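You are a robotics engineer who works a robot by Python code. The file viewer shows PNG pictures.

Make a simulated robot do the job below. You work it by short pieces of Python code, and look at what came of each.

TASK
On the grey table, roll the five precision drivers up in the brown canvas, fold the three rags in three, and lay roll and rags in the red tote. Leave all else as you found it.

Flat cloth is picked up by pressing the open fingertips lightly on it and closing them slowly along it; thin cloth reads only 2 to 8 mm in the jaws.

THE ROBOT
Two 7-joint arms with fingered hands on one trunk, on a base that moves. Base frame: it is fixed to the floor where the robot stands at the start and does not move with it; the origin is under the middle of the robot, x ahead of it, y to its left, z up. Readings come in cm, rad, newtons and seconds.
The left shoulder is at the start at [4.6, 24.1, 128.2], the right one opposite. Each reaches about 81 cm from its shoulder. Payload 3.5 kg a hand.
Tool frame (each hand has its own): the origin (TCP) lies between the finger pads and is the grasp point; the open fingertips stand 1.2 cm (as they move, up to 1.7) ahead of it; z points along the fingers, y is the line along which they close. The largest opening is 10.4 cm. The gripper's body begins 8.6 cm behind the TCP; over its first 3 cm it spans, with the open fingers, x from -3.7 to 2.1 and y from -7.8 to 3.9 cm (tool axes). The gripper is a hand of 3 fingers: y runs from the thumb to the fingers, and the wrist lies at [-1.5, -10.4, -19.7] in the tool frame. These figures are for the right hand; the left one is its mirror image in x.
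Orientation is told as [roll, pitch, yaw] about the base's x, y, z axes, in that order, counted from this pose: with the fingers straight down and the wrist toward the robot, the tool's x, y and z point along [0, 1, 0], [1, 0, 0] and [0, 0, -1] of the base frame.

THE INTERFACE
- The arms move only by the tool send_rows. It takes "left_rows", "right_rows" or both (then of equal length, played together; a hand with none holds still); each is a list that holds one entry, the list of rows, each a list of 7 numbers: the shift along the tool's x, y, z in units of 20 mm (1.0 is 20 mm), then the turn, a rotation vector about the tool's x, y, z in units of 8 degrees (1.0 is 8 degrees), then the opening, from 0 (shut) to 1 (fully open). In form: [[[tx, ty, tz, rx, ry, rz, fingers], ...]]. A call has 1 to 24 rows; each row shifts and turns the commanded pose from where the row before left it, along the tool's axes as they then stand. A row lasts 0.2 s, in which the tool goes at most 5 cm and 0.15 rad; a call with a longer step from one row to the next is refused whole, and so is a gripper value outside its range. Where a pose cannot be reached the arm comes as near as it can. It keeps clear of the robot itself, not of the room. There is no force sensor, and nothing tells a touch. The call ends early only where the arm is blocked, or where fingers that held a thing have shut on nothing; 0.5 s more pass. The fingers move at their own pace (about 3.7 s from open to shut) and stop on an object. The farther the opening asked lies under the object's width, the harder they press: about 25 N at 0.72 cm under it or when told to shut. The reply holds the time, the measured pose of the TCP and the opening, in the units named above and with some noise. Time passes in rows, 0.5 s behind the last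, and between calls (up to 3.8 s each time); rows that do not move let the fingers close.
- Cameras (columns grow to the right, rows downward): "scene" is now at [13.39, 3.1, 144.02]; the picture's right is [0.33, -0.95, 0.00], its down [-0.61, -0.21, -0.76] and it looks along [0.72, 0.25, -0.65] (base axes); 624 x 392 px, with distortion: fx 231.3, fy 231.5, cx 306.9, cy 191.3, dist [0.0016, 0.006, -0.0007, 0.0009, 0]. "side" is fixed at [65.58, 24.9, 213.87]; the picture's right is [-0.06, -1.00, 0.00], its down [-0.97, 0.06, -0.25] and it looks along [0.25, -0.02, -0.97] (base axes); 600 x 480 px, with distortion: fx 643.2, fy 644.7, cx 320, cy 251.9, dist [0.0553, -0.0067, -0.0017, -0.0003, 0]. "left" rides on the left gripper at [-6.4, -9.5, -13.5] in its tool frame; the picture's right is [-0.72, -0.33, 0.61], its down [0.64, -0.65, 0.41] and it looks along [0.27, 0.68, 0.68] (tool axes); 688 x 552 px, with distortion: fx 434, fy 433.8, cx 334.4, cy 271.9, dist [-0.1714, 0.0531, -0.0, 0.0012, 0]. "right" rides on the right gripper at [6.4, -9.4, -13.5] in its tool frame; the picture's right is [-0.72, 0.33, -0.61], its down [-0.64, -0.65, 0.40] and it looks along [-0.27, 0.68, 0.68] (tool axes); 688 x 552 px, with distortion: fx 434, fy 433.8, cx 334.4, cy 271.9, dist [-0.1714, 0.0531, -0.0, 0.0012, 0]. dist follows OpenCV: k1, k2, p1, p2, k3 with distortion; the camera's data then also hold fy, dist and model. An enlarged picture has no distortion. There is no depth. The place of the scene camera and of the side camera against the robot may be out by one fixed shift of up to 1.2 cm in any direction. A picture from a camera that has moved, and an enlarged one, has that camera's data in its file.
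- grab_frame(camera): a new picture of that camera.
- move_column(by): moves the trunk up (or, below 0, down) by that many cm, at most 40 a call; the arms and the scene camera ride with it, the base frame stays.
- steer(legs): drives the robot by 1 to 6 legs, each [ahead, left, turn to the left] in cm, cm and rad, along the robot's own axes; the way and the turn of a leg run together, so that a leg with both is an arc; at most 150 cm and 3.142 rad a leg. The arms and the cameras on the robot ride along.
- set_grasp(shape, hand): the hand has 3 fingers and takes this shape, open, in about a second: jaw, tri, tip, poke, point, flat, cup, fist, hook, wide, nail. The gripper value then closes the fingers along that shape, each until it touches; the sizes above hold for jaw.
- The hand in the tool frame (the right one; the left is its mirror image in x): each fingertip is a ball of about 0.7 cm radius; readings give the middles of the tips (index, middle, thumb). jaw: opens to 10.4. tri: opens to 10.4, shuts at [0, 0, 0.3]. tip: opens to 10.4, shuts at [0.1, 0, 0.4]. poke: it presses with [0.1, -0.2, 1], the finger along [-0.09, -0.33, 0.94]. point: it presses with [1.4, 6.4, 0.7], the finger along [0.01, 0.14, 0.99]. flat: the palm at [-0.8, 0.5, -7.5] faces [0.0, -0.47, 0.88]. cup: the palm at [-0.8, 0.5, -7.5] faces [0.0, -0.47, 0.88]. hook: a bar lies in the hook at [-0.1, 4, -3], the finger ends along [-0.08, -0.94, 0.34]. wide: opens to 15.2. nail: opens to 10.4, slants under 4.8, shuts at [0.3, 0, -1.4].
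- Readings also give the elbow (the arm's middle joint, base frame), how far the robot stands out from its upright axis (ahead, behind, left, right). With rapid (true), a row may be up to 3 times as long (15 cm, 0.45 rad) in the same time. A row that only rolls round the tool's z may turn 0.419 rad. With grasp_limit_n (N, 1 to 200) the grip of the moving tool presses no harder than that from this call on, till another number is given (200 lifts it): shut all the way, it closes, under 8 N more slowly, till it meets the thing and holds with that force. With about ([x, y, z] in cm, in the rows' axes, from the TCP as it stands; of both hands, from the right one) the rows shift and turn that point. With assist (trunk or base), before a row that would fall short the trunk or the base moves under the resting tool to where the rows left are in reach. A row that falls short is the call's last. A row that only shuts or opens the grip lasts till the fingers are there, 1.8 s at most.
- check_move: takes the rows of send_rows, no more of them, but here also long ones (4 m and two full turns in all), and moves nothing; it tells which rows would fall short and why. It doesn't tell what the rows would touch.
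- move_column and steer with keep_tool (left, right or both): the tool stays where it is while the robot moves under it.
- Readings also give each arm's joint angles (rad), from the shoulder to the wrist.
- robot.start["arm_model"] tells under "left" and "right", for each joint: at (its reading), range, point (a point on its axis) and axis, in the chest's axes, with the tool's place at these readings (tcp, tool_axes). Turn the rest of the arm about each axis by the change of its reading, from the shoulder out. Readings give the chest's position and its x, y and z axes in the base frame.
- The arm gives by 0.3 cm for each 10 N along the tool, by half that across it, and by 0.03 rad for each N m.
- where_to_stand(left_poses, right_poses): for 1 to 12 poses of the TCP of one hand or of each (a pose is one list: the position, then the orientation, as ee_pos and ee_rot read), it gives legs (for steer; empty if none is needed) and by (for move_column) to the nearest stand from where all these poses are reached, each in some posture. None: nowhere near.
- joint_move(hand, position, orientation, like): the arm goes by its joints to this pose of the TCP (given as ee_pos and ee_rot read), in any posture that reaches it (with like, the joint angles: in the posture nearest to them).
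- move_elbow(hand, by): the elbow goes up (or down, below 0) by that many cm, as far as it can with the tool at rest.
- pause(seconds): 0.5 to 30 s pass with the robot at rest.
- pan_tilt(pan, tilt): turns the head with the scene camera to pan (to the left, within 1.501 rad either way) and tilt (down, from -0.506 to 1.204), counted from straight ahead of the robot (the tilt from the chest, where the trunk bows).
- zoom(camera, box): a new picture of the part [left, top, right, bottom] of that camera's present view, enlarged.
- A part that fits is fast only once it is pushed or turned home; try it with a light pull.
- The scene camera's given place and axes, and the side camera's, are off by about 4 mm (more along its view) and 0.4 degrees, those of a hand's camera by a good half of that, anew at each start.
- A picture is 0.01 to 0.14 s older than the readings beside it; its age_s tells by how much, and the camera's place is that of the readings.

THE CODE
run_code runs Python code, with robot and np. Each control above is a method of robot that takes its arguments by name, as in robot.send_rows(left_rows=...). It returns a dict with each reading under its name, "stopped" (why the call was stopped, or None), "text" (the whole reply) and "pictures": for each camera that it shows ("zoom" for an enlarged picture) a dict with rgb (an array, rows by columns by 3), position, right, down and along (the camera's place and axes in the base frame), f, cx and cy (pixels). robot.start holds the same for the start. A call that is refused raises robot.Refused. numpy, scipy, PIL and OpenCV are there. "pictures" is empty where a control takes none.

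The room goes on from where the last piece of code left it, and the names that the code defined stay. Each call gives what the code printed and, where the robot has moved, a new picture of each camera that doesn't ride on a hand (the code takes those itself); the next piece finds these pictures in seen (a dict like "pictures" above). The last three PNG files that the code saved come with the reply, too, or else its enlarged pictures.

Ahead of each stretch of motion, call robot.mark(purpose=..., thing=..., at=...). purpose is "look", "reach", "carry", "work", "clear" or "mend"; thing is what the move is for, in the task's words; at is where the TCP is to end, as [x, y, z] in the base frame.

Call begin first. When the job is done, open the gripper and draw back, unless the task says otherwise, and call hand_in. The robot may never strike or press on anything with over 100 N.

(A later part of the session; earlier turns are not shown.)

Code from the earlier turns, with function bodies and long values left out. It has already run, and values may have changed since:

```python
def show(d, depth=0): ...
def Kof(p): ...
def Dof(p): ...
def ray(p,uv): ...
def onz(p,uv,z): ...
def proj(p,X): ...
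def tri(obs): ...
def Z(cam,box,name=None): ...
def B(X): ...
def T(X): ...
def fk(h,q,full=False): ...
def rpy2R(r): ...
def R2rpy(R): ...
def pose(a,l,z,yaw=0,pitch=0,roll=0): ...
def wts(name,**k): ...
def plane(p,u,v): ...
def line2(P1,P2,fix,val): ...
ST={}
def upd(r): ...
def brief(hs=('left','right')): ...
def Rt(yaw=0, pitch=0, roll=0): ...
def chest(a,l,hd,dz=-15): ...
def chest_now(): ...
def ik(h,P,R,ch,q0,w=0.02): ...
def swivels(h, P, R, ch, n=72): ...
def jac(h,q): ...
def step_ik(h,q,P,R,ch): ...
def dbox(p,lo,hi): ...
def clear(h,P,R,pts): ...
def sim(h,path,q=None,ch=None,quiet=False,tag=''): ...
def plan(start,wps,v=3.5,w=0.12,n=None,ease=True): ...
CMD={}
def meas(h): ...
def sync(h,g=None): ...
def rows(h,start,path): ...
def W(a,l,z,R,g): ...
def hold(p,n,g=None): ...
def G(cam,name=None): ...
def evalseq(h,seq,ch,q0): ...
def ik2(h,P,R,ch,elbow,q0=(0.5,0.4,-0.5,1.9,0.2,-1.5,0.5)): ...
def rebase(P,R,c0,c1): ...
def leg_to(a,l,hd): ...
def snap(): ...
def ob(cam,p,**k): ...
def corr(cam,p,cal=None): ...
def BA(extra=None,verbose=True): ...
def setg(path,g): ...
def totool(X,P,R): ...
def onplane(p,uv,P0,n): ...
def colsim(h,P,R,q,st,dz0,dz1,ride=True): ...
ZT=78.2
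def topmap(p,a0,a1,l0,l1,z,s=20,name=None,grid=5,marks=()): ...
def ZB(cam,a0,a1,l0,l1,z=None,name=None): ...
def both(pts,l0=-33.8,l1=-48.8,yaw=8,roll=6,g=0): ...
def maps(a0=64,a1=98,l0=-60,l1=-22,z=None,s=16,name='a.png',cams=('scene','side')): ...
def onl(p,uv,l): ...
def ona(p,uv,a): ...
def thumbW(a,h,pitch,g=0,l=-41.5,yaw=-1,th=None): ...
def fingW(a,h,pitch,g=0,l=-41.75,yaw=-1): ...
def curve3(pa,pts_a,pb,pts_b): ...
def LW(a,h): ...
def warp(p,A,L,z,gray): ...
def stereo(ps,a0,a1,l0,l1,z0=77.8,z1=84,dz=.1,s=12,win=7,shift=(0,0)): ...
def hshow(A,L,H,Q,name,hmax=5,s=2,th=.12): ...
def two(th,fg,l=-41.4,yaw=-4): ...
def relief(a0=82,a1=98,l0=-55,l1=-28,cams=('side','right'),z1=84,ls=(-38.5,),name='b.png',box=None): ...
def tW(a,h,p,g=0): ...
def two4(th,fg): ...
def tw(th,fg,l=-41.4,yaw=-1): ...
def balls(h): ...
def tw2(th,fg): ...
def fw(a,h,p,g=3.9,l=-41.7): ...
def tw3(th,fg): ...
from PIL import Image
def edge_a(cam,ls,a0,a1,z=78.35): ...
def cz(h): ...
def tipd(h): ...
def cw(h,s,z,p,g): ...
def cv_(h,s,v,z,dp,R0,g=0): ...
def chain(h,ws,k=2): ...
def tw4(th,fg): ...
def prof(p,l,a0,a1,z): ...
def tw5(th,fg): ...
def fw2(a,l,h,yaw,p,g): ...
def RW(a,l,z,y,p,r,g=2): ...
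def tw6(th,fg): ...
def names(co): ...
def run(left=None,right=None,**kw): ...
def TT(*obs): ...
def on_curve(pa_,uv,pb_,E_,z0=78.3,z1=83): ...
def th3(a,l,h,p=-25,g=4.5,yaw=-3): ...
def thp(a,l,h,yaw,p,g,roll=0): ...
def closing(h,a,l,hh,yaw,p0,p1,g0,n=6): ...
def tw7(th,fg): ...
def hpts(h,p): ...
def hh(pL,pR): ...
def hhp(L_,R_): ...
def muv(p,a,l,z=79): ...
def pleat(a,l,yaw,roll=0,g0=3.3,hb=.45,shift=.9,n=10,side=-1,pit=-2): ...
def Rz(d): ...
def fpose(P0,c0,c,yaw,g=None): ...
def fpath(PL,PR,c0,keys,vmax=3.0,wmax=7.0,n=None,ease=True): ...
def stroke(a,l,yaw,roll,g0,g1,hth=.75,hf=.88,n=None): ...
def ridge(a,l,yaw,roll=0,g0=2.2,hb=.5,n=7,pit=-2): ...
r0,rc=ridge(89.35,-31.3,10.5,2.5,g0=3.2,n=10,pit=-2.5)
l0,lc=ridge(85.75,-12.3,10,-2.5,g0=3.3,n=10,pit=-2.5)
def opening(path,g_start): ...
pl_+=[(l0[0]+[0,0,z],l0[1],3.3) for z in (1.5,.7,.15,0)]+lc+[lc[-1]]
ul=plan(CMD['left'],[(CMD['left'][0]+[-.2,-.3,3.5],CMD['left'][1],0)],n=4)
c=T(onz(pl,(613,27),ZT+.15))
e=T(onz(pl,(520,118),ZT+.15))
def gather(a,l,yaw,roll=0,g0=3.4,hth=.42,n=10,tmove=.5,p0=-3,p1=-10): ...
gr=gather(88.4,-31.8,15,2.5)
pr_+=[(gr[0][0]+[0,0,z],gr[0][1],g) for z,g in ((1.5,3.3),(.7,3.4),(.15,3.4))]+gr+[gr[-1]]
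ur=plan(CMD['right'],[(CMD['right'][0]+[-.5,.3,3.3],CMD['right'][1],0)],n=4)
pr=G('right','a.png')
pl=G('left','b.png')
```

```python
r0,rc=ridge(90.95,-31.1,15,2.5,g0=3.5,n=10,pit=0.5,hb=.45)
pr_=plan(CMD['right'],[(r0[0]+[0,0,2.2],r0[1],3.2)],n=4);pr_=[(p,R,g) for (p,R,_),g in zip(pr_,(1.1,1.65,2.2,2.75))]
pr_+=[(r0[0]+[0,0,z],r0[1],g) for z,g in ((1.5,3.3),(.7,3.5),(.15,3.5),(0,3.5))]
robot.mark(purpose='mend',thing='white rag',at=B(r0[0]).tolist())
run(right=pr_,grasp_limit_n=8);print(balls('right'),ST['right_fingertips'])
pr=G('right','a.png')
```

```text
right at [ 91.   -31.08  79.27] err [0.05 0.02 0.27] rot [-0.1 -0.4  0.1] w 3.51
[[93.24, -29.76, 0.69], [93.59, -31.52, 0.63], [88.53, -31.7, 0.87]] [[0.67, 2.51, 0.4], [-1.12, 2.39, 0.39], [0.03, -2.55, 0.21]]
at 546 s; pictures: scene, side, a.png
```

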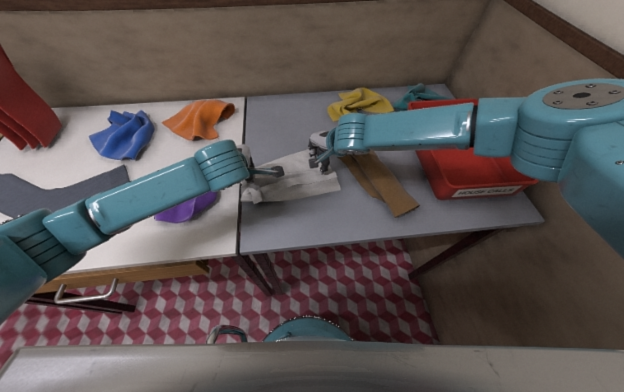

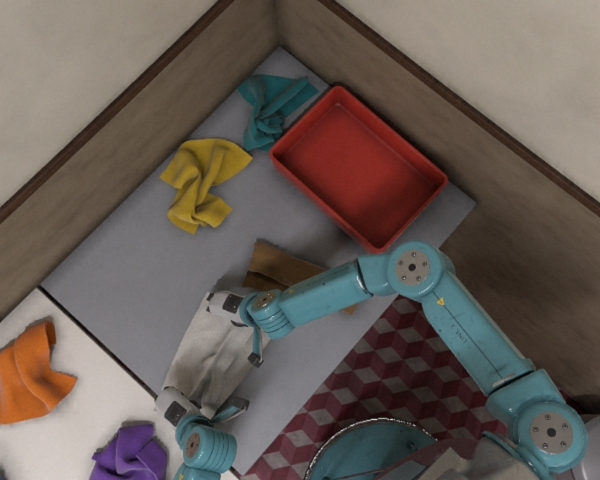

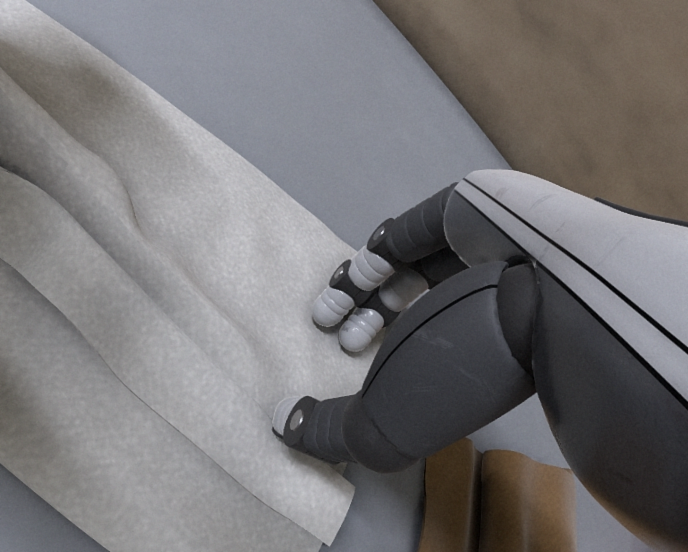

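```python
rc=[(r0[0],Rt(15,.5-2.5*(i+1)/10,2.5),3.5*(1-(i+1)/10)) for i in range(10)]
run(right=rc+[rc[-1]]);print(balls('right'),tipd('left'),tipd('right'))
robot.mark(purpose='work',thing='white rag',at=B([76,-33,98]).tolist())
ur=plan(CMD['right'],[(CMD['right'][0]+[-1,.3,3.3],CMD['right'][1],0)],n=4)
run(right=ur);print(tipd('left'),tipd('right'))
pr=G('right','a.png');pl=G('left','b.png')
```

```text
right at [ 90.95 -31.06  79.08] err [-0.    0.04  0.08] rot [-0.1 -0.  -0. ] w 1.26
[[91.75, -30.28, 0.62], [92.22, -31.83, 0.66], [90.4, -31.07, 0.84]] [1.35 1.65] [1.58 1.98]
right at [ 89.94 -30.79  82.3 ] err [-0.01  0.01  0.  ] rot [-0.1 -0.  -0. ] w 1.11
[1.35 1.65] [1.57 1.96]
at 551 s; pictures: scene, side, a.png, b.png
```

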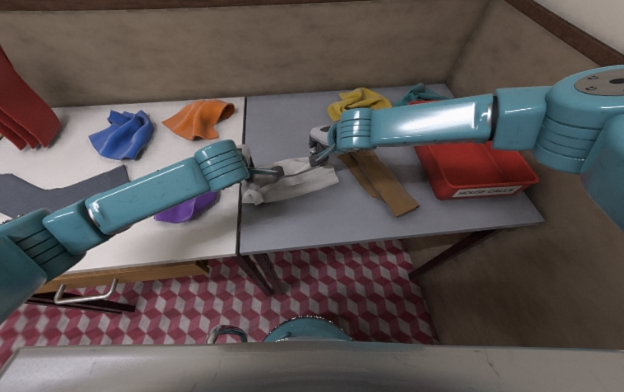

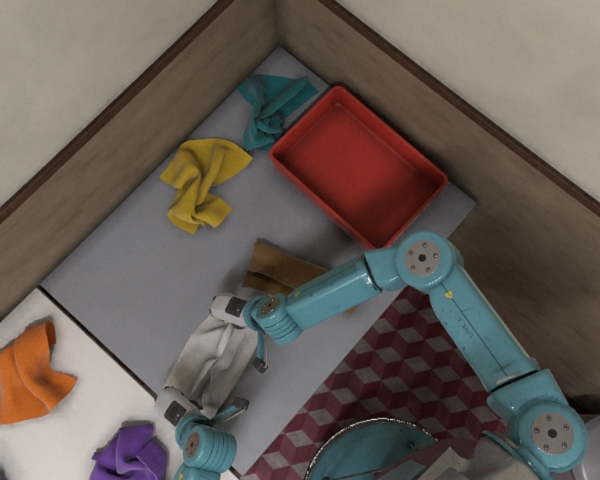

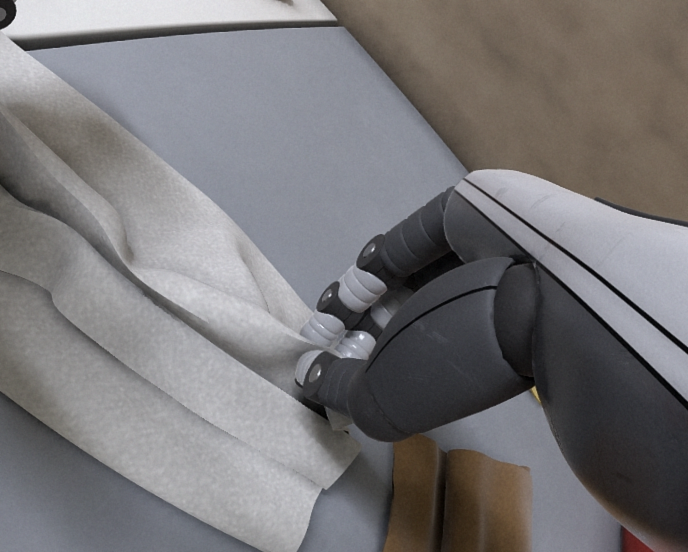

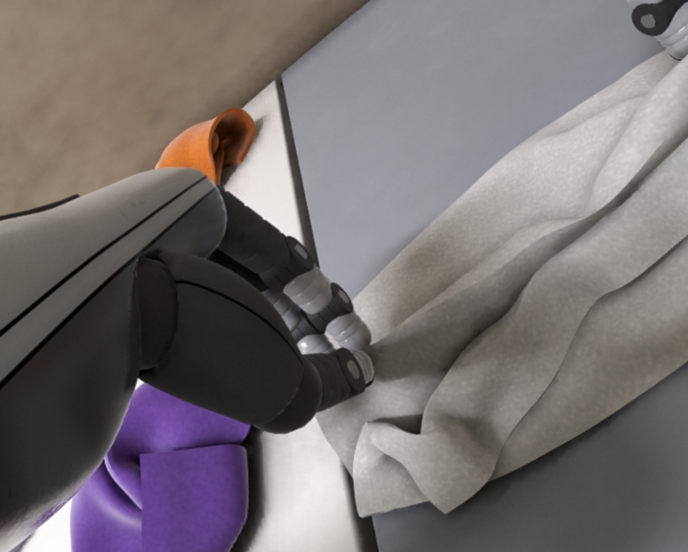

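```python
wl=[W(83,-13.6,88,Rt(4,-4,-2.5),0),W(78.5,-14.4,95,Rt(-2,-8,-2.5),0),W(77,-14.4,99.0,Rt(-3,-10,-2.5),0)]
wr=[W(85,-32.6,88,Rt(9,-4,2.5),0),W(79,-33.6,95,Rt(4,-8,2.5),0),W(77,-33.6,99.0,Rt(3,-10,2.5),0)]
pl_=plan(CMD['left'],wl,n=12);pr_=plan(CMD['right'],wr,n=12)
print([round(float(np.linalg.norm(a[0]-b[0])),1) for a,b in zip(pl_,pr_)])
q,e1,o,_=sim('right',pr_);q,e2,o2,_=sim('left',pl_);print(hhp(pl_,pr_))
if e1<.3 and e2<.3 and o['wall']>4:
    run(left=pl_,right=pr_);print(tipd('right'),tipd('left'))
pr=G('right','a.png');pl=G('left','b.png');z1=Z('scene',[215,120,385,270],'c.png')
```

```text
[18.8, 18.8, 19.0, 19.0, 19.1, 19.1, 19.2, 19.2, 19.2, 19.2, 19.2, 19.2]
 right 12 rows err 0.02 lim 0.13(j4) {'wall': 14.5, 'back': 39.5, 'table': 15.7, 'tote': 21.3} q [ 1.8   0.6  -1.76  2.38  0.69 -1.47  1.74] el [ 63. -64. 121.]
 left 12 rows err 0.90 lim 0.04(j4) {'wall': 62.5, 'back': 44.7, 'table': 16.0, 'tote': 39.3} q [ 1.36  0.67 -1.32  2.47  0.59 -1.88  1.59] el [ 69.  15. 111.]
(3.5, 8, 8)
at 552 s; pictures: a.png, b.png, c.png
```

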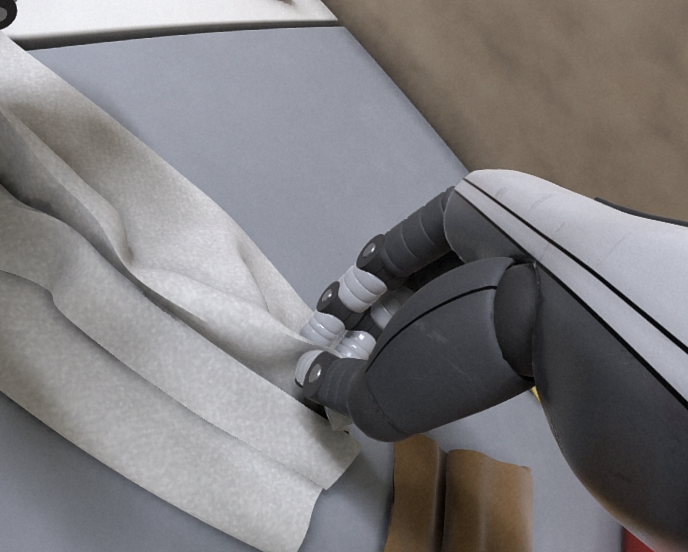

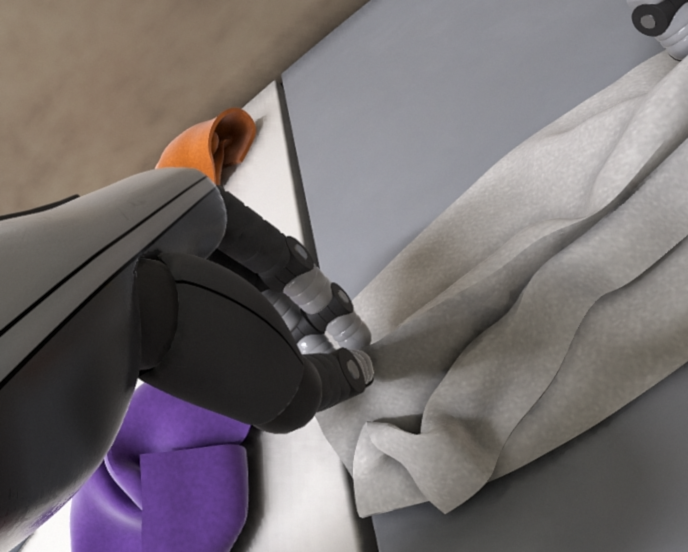

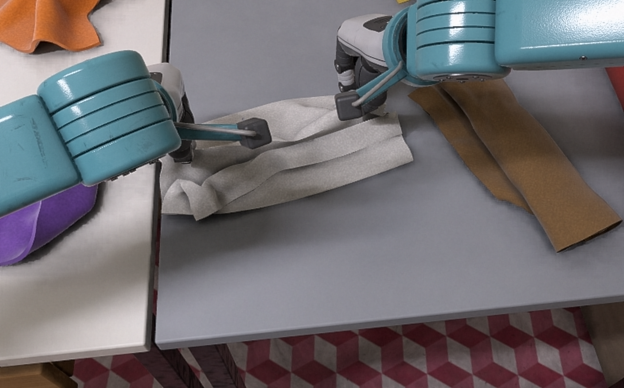

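```python
wl=[W(83,-13.6,88,Rt(4,-2,-2.5),0),W(79,-14.4,95,Rt(-2,-1,-2.5),0),W(78,-14.4,99.0,Rt(-3,0,-2.5),0)]
wr=[W(85,-32.6,88,Rt(9,-2,2.5),0),W(79.5,-33.6,95,Rt(4,-1,2.5),0),W(78,-33.6,99.0,Rt(3,0,2.5),0)]
pl_=plan(CMD['left'],wl,n=12);pr_=plan(CMD['right'],wr,n=12)
q,e1,o,_=sim('right',pr_);q,e2,o2,_=sim('left',pl_);print(hhp(pl_,pr_))
if e1<.3 and e2<.3 and o['wall']>4:
    run(left=pl_,right=pr_);print(tipd('right'),tipd('left'))
pr=G('right','a.png');pl=G('left','b.png');z1=Z('scene',[215,120,385,270],'c.png')
```

```text
right 12 rows err 0.02 lim 0.29(j4) {'wall': 14.9, 'back': 39.5, 'table': 15.7, 'tote': 21.3} q [ 1.86  0.58 -1.74  2.22  0.96 -1.36  1.6 ] el [ 63. -64. 123.]
 left 12 rows err 0.01 lim 0.04(j6) {'wall': 62.5, 'back': 44.7, 'table': 16.0, 'tote': 39.3} q [ 1.12  0.6  -0.97  2.38  0.67 -1.97  1.34] el [ 68.  13. 106.]
(3.5, 8, 8)
left at [ 77.89 -14.35  99.02] err [-0.11  0.05  0.02] rot [-0.1 -0.2 -0.1] w 0.59
right at [ 77.97 -33.61  98.99] err [-0.03 -0.01 -0.01] rot [0.1 0.1 0. ] w 1.11
[1.57 1.96] [1.29 1.58]
at 556 s; pictures: scene, side, a.png, b.png, c.png
```

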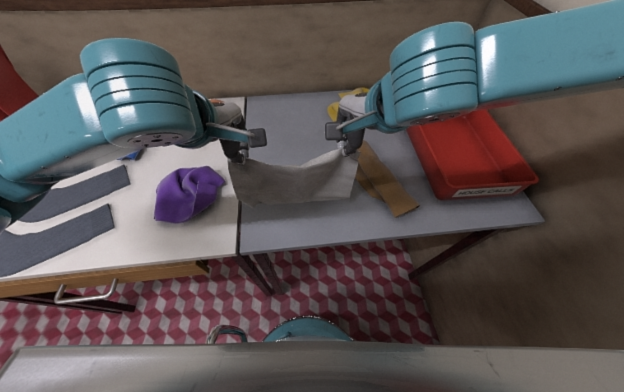

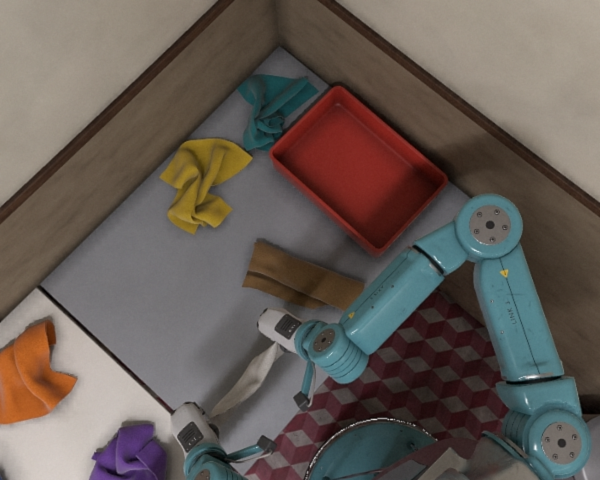

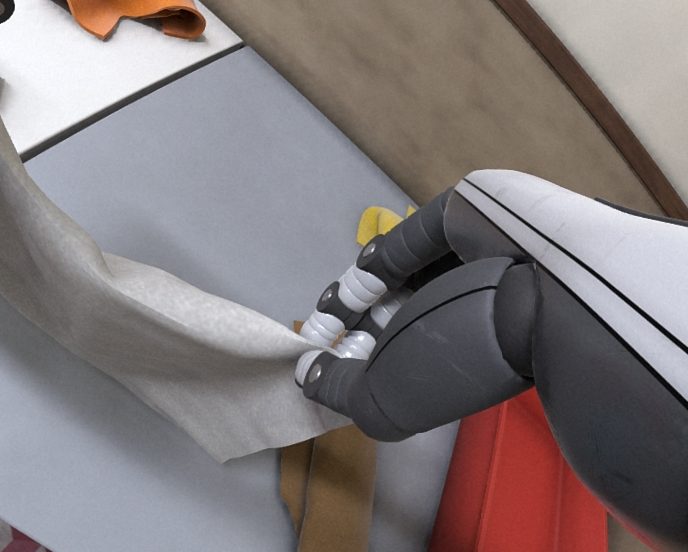

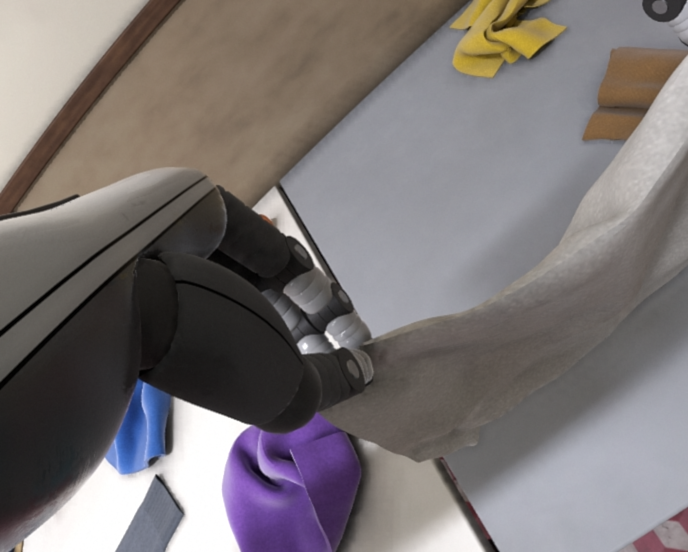

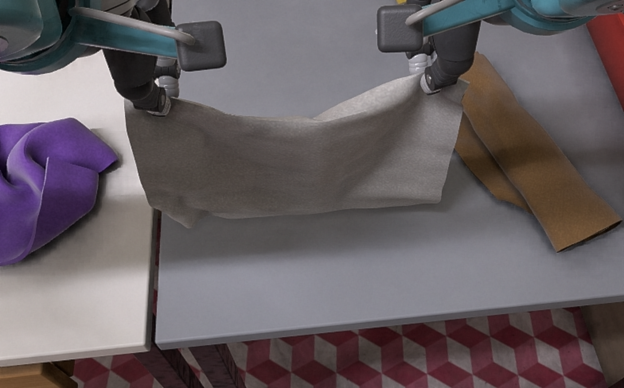

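```python
z1=corr('scene',z1)
print('BR',TT((z1,(440,202)),(pr,(224,463))))
for a_,b_ in [((151,207),(420,461)),((190,227),(478,445))]: print('BL',TT((z1,a_),(pl,b_)))
zl=Z('left',[380,380,540,500],'a.png');zr=Z('right',[140,380,300,500],'b.png');z2=Z('scene',[230,185,300,225],'c.png')
```

```text
BR [ 77.42 -37.14   3.7 ]
BL [ 77.14 -10.41   7.69]
BL [ 77.01 -13.18   3.74]
at 558 s; pictures: a.png, b.png, c.png
```

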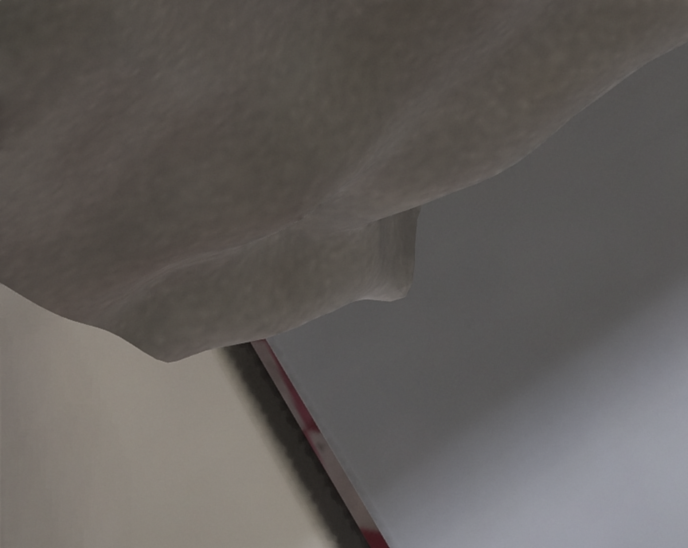

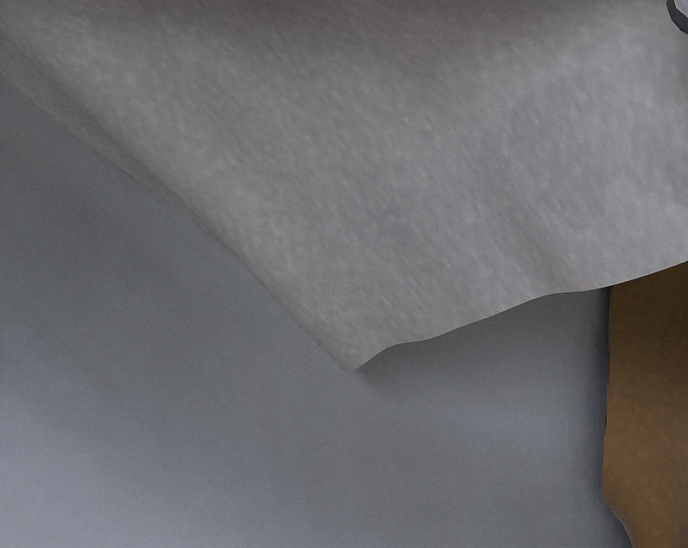

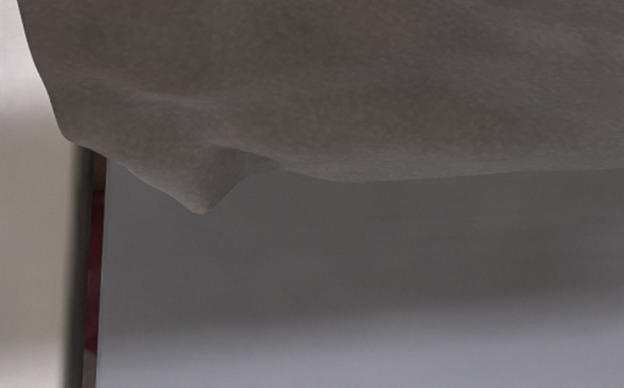

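```python
zs=Z('side',[190,325,300,435],'a.png')
sd=corr('side',zs)
im=Image.fromarray(zs['rgb']);from PIL import ImageDraw;d=ImageDraw.Draw(im)
for a in (75,77.3,80):
    for h_,col in ((3.7,'red'),(21,'blue')):
        uv=proj(sd,B([[a,l,ZT+h_] for l in (-11,-37)]));d.line([tuple(uv[0]),tuple(uv[1])],fill=col)
im.save('b.png')
```

```text
at 558 s; pictures: a.png, b.png
```

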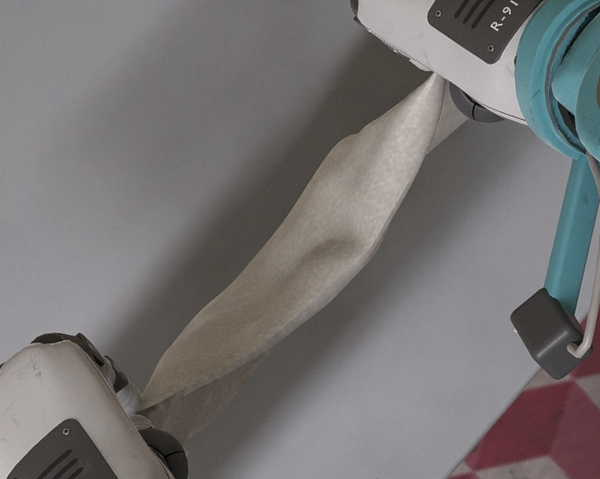

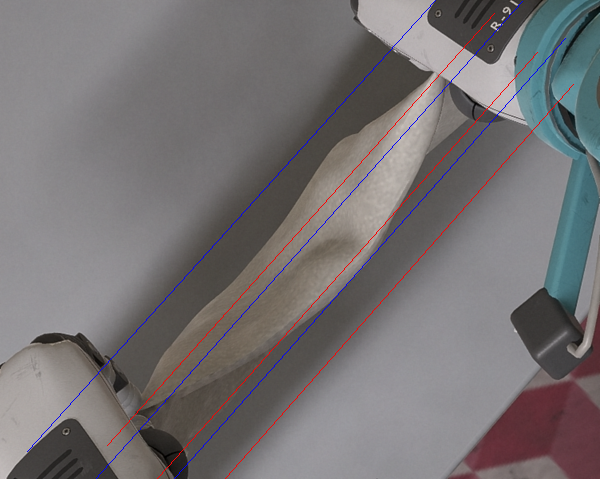

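```python
def two_path(keys,lc,half,n,yawo=3,roll=2.5):
    """keys: (a,h,pitch). both hands, rag centre line at l=lc"""
    pl_=plan(CMD['left'],[W(a,lc+half,ZT+h,Rt(-yawo,p,-roll),0) for a,h,p in keys],n=n)
    pr_=plan(CMD['right'],[W(a,lc-half,ZT+h,Rt(yawo,p,roll),0) for a,h,p in keys],n=n)
    return pl_,pr_
def go2(pl_,pr_,tol=.3,**kw):
    q,e1,o,_=sim('right',pr_);q,e2,o2,_=sim('left',pl_);c=hhp(pl_,pr_);print('hh',c)
    if e1<tol and e2<tol and o['wall']>4 and o2['wall']>4 and c[0]>.2:
        run(left=pl_,right=pr_,**kw);print(tipd('left'),tipd('right'));return True
    print('NOT RUN');return False
p1l,p1r=two_path([(84,21.0,0),(89.5,20.3,0)],-23.8,10.0,8)
p2l=plan(p1l[-1],[W(a,-13.8,ZT+h,Rt(-3,0,-2.5),0) for a,h in [(87.5,17.3),(83,13.2),(78,9.6),(75,8.5)]],n=13)
p2r=plan(p1r[-1],[W(a,-33.8,ZT+h,Rt(3,0,2.5),0) for a,h in [(87.5,17.3),(83,13.2),(78,9.6),(75,8.5)]],n=13)
robot.mark(purpose='work',thing='white rag',at=B(p2r[-1][0]).tolist())
go2(p1l+p2l,p1r+p2r)
pr=G('right','a.png');pl=G('left','b.png');ps=maps(68,98,-42,-4,z=78.4,s=19,name='m.png')
```

```text
right 21 rows err 0.01 lim 0.29(j4) {'wall': 15.0, 'back': 39.5, 'table': 19.7, 'tote': 24.3} q [ 1.58  0.56 -1.93  2.23  0.54 -1.33  1.76] el [ 64. -63. 115.]
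 left 21 rows err 0.02 lim 0.10(j6) {'wall': 63.0, 'back': 39.5, 'table': 18.0, 'tote': 42.4} q [ 0.89  0.72 -1.26  2.37  0.31 -1.7   1.44] el [ 63.  17. 102.]
hh (4.2, 8, 8)
left at [ 75.   -13.82  86.7 ] err [-0.   -0.02  0.  ] rot [-0.1 -0.3 -0.1] w 0.59
right at [ 74.98 -33.77  86.66] err [-0.02  0.03 -0.04] rot [0.2 0.  0. ] w 1.11
[1.29 1.58] [1.57 1.96]
at 564 s; pictures: scene, side, a.png, b.png, m.png
```

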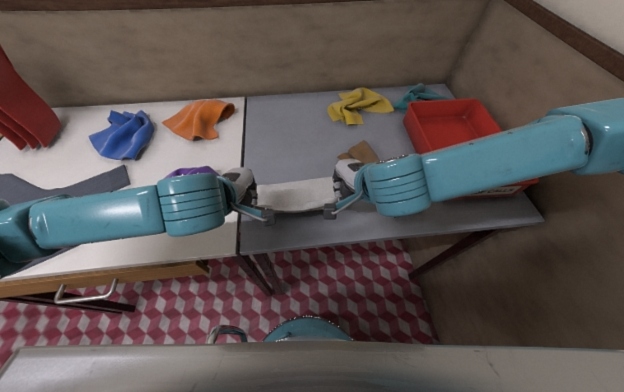

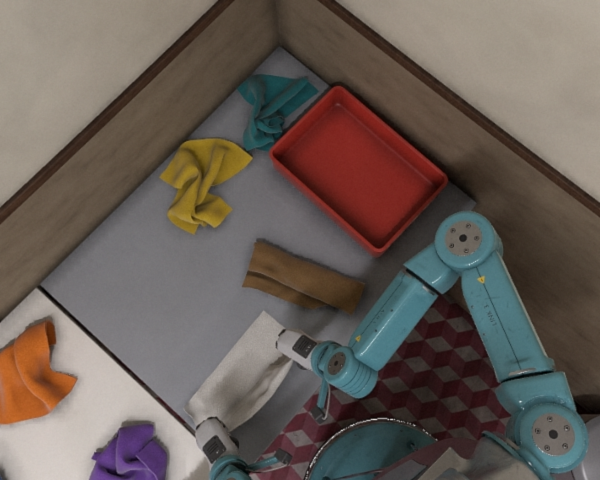

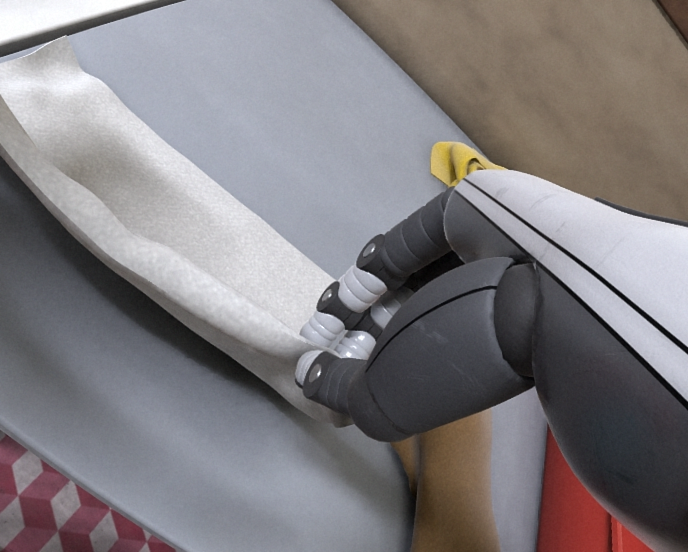

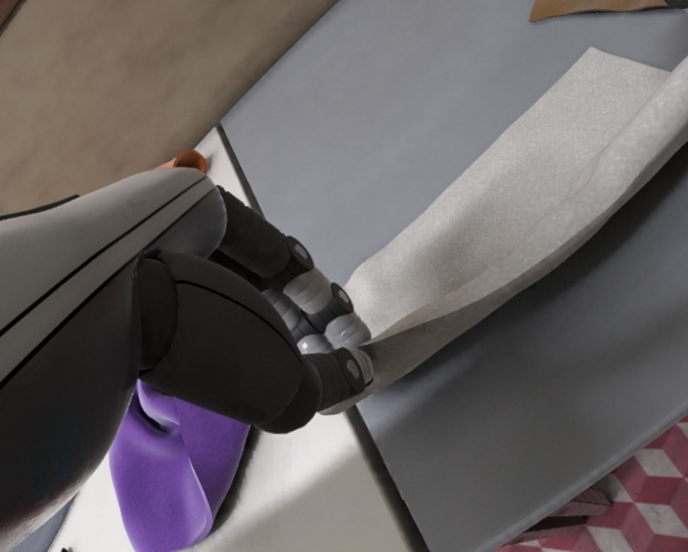

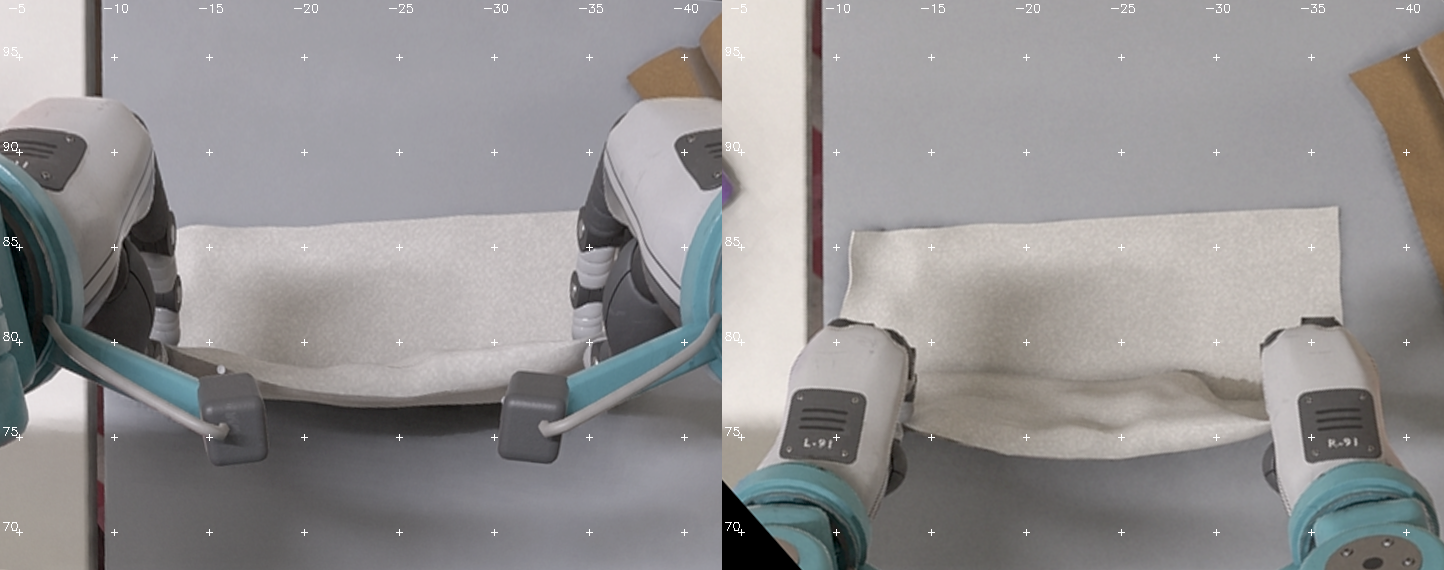

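```python
arc=[(78.3,8.2,3),(81.5,7.0,7),(83.8,4.5,12),(84.6,1.65,15)]
pl_=plan(CMD['left'],[W(a,-13.65,ZT+h,Rt(-2,p,-2.5),0) for a,h,p in arc],n=11)
pr_=plan(CMD['right'],[W(a+1.15*(a-75)/9.6,-33.8,ZT+h,Rt(3,p,2.5),0) for a,h,p in arc],n=11)
robot.mark(purpose='work',thing='white rag',at=B(pr_[-1][0]).tolist())
go2(pl_,pr_)
pr=G('right','a.png');pl=G('left','b.png');ps=maps(68,98,-42,-4,z=78.6,s=19,name='m.png')
```

```text
right 11 rows err 0.01 lim 0.31(j4) {'wall': 15.4, 'back': 39.1, 'table': 14.2, 'tote': 20.7} q [ 1.52  0.34 -1.89  1.46  1.05 -0.97  1.22] el [ 66. -57. 113.]
 left 11 rows err 0.01 lim 0.17(j4) {'wall': 63.3, 'back': 40.2, 'table': 14.2, 'tote': 39.8} q [ 1.02  0.6  -1.24  1.74  0.68 -1.37  1.17] el [ 66.  13. 103.]
hh (4.6, 8, 8)
left at [ 84.53 -13.64  79.81] err [-0.07  0.01 -0.04] rot [ 0.1 -0.3 -0.1] w 0.59
right at [ 85.74 -33.81  79.86] err [-0.01 -0.01  0.01] rot [ 0.1 -0.1  0.2] w 1.11
[1.29 1.58] [1.48 1.91]
at 567 s; pictures: scene, side, a.png, b.png, m.png
```

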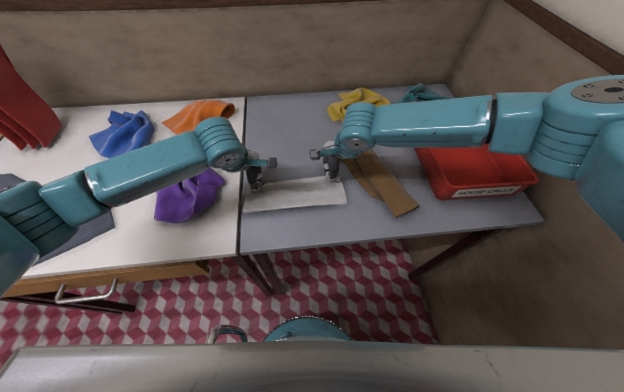

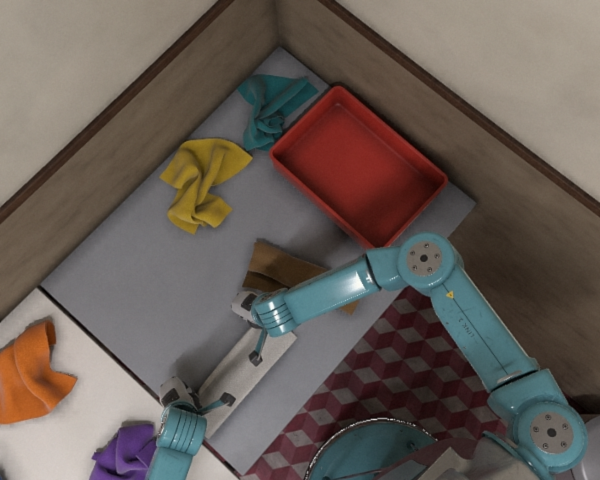

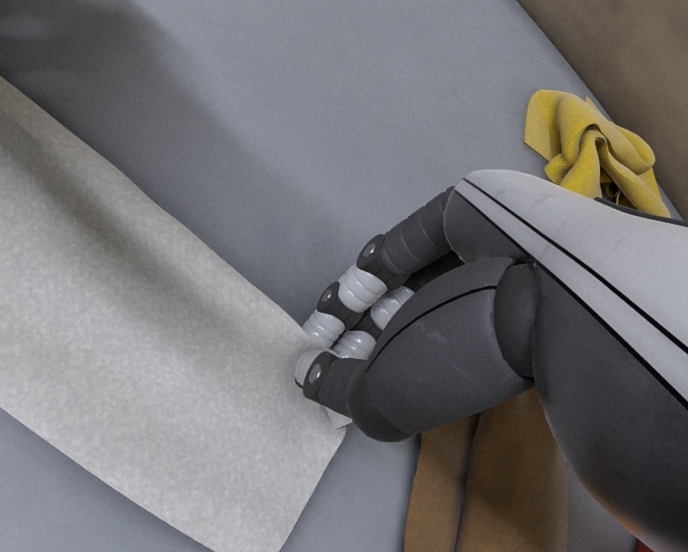

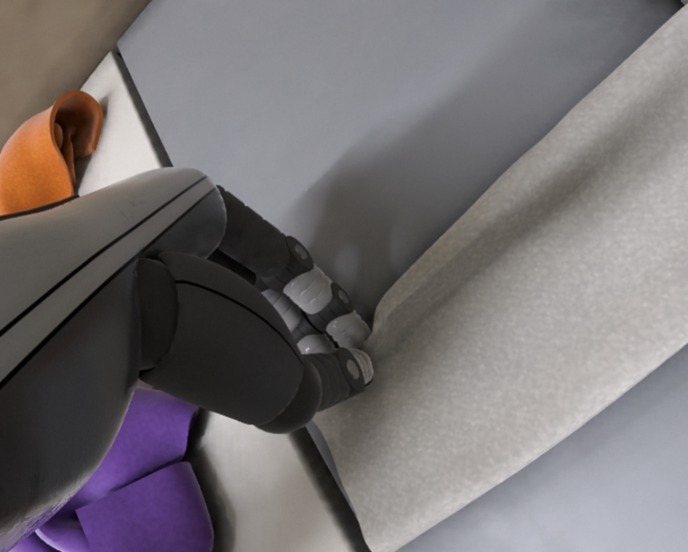

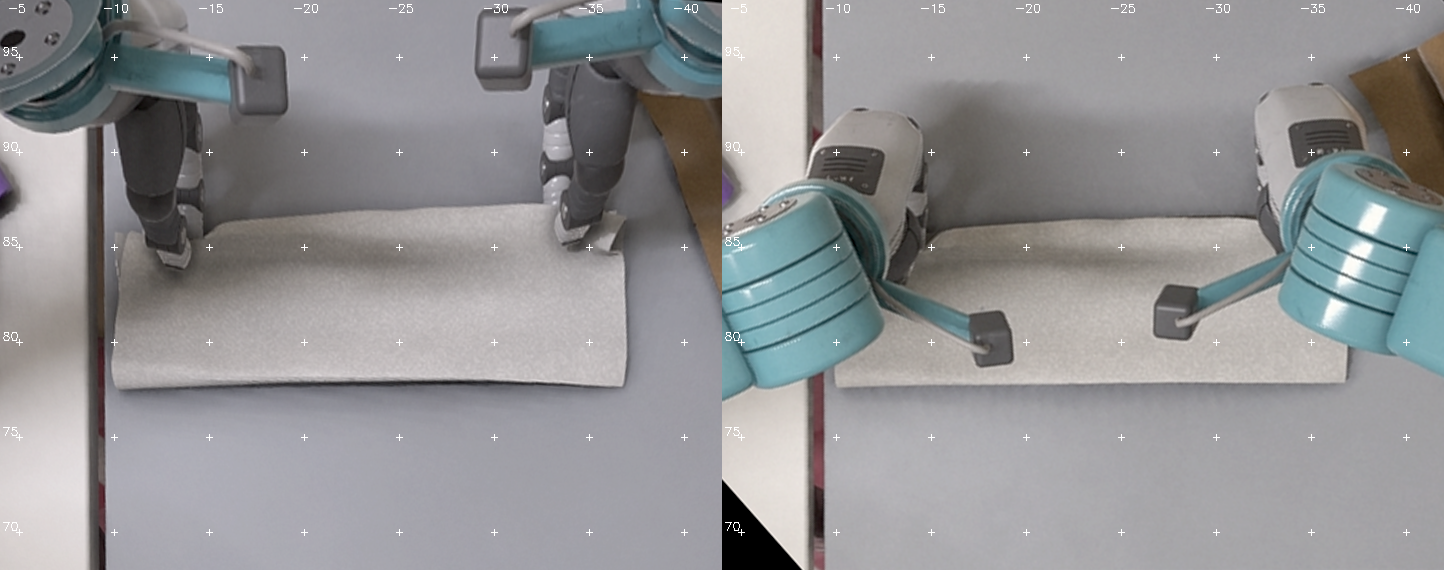

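```python
def release_fwd(h,yaw,roll,p=15):
    P,R,_=CMD[h];u=np.array([np.cos(np.radians(yaw)),np.sin(np.radians(yaw)),0]);out=[]
    for g,da,dz,pp in [(1.2,.35,.1,p),(1.75,.7,.3,p-3),(2.3,1.2,.8,p-7),(2.85,1.8,1.8,p-11),(3.3,2.6,3.3,p-15),(3.3,3.6,5,p-19)]:
        out.append((P+u*da+[0,0,dz],Rt(yaw,pp,roll),g))
    return out
pl_=release_fwd('left',-2,-2.5);pr_=release_fwd('right',3,2.5)
robot.mark(purpose='clear',thing='white rag',at=B(pr_[-1][0]).tolist())
go2(pl_,pr_)
pr=G('right','a.png');pl=G('left','b.png');ps=maps(68,98,-42,-4,z=78.8,s=19,name='m.png')
```

```text
right 6 rows err 0.01 lim 0.68(j3) {'wall': 19.1, 'back': 38.7, 'table': 14.3, 'tote': 20.5} q [ 1.54  0.42 -1.86  1.66  0.61 -1.    1.5 ] el [ 65. -60. 114.]
 left 6 rows err 0.01 lim 0.60(j4) {'wall': 63.3, 'back': 39.9, 'table': 14.3, 'tote': 39.8} q [ 1.01  0.65 -1.24  1.91  0.36 -1.36  1.29] el [ 66.  15. 103.]
hh (4.5, 8, 8)
left at [ 88.11 -13.8   84.84] err [-0.09 -0.03 -0.01] rot [-0.1  0.1 -0.2] w 3.26
right at [ 89.37 -33.61  84.88] err [0.03 0.   0.03] rot [ 0.1 -0.1  0.1] w 3.29
[4.8  4.85] [4.91 5.06]
at 569 s; pictures: scene, side, a.png, b.png, m.png
```

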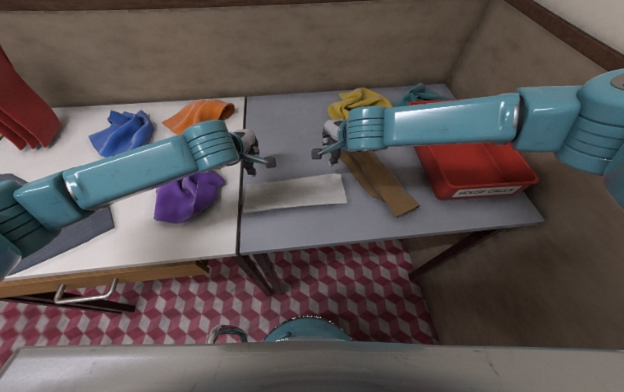

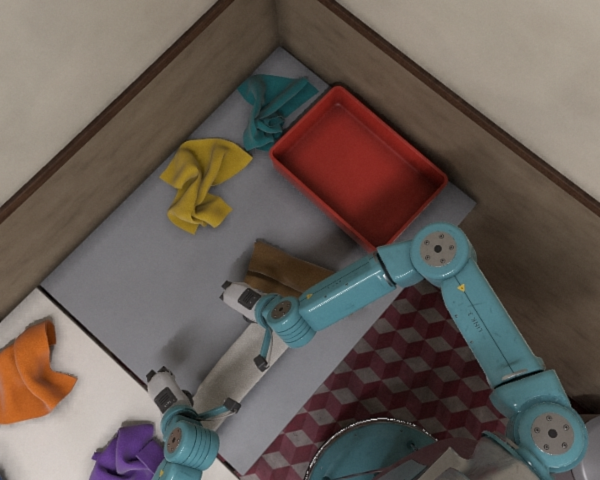

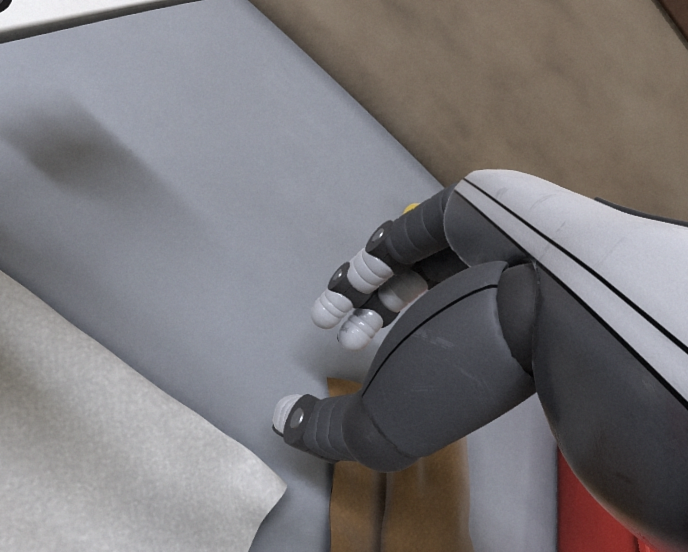

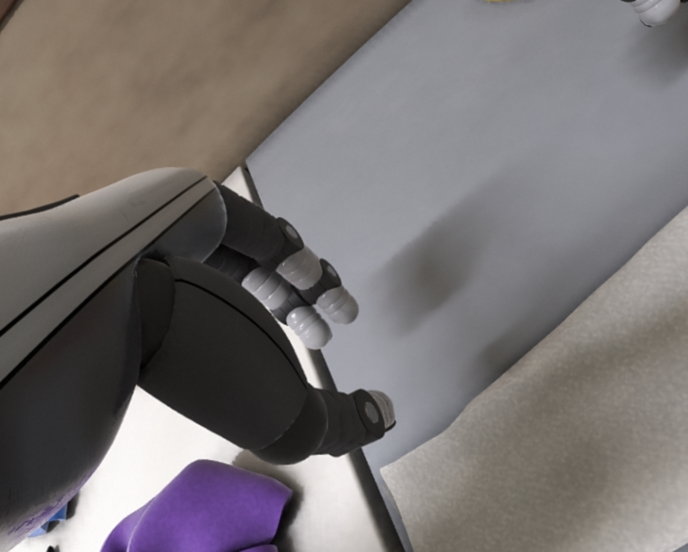

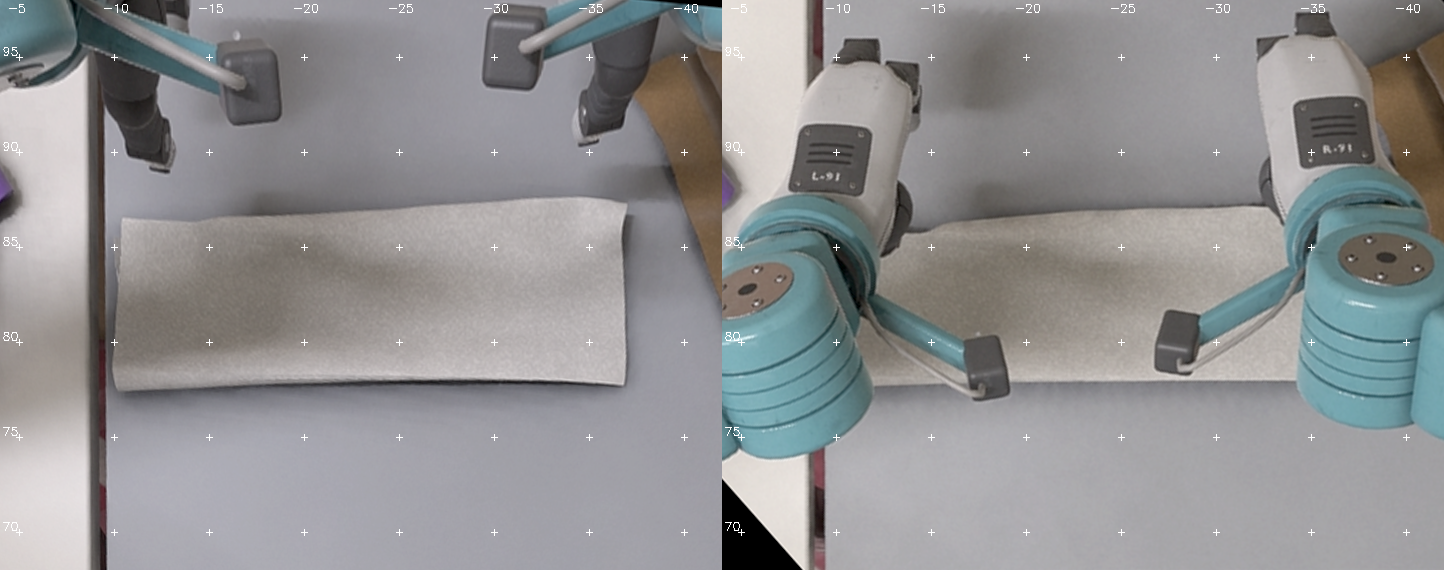

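```python
import inspect
brief()
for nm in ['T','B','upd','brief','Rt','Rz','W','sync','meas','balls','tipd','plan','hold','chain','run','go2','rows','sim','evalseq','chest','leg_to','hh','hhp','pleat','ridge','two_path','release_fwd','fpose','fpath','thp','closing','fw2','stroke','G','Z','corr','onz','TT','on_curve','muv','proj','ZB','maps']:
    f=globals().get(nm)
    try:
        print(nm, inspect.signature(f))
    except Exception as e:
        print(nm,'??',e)
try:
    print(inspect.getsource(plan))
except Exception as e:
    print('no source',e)
maps(66,128,-88,0,s=10,name='m.png')
```

```text
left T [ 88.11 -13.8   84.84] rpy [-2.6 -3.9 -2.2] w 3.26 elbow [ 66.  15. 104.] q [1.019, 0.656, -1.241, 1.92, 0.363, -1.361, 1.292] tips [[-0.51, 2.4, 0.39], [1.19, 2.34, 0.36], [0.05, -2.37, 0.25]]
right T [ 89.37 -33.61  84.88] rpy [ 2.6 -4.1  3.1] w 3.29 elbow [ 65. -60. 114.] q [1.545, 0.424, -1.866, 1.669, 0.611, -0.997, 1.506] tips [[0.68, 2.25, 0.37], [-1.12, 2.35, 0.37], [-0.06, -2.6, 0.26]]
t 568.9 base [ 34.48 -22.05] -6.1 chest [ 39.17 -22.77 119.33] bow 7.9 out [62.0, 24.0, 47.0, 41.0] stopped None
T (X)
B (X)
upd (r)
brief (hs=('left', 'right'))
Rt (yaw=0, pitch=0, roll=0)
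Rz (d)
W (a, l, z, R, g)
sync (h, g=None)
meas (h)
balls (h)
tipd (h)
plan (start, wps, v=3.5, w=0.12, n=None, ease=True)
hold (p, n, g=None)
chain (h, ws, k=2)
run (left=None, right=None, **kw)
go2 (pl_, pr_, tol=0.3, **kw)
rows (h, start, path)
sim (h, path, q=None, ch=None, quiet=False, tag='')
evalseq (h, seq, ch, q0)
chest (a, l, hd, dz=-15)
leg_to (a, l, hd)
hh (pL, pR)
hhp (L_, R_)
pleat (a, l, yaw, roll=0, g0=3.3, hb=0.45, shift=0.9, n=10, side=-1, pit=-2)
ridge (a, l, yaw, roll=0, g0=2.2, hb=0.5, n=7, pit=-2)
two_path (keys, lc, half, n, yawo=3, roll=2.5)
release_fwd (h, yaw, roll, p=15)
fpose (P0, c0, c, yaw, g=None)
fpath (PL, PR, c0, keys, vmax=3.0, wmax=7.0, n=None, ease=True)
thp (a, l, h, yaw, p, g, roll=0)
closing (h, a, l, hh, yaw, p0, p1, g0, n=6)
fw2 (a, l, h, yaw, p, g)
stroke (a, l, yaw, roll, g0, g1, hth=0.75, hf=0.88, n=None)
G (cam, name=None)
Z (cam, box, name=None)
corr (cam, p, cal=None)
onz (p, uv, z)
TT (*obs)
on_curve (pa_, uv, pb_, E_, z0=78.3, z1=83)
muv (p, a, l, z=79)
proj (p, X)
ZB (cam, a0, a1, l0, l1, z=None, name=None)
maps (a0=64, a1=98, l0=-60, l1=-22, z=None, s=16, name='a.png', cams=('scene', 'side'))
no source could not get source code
at 569 s; pictures: m.png
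```

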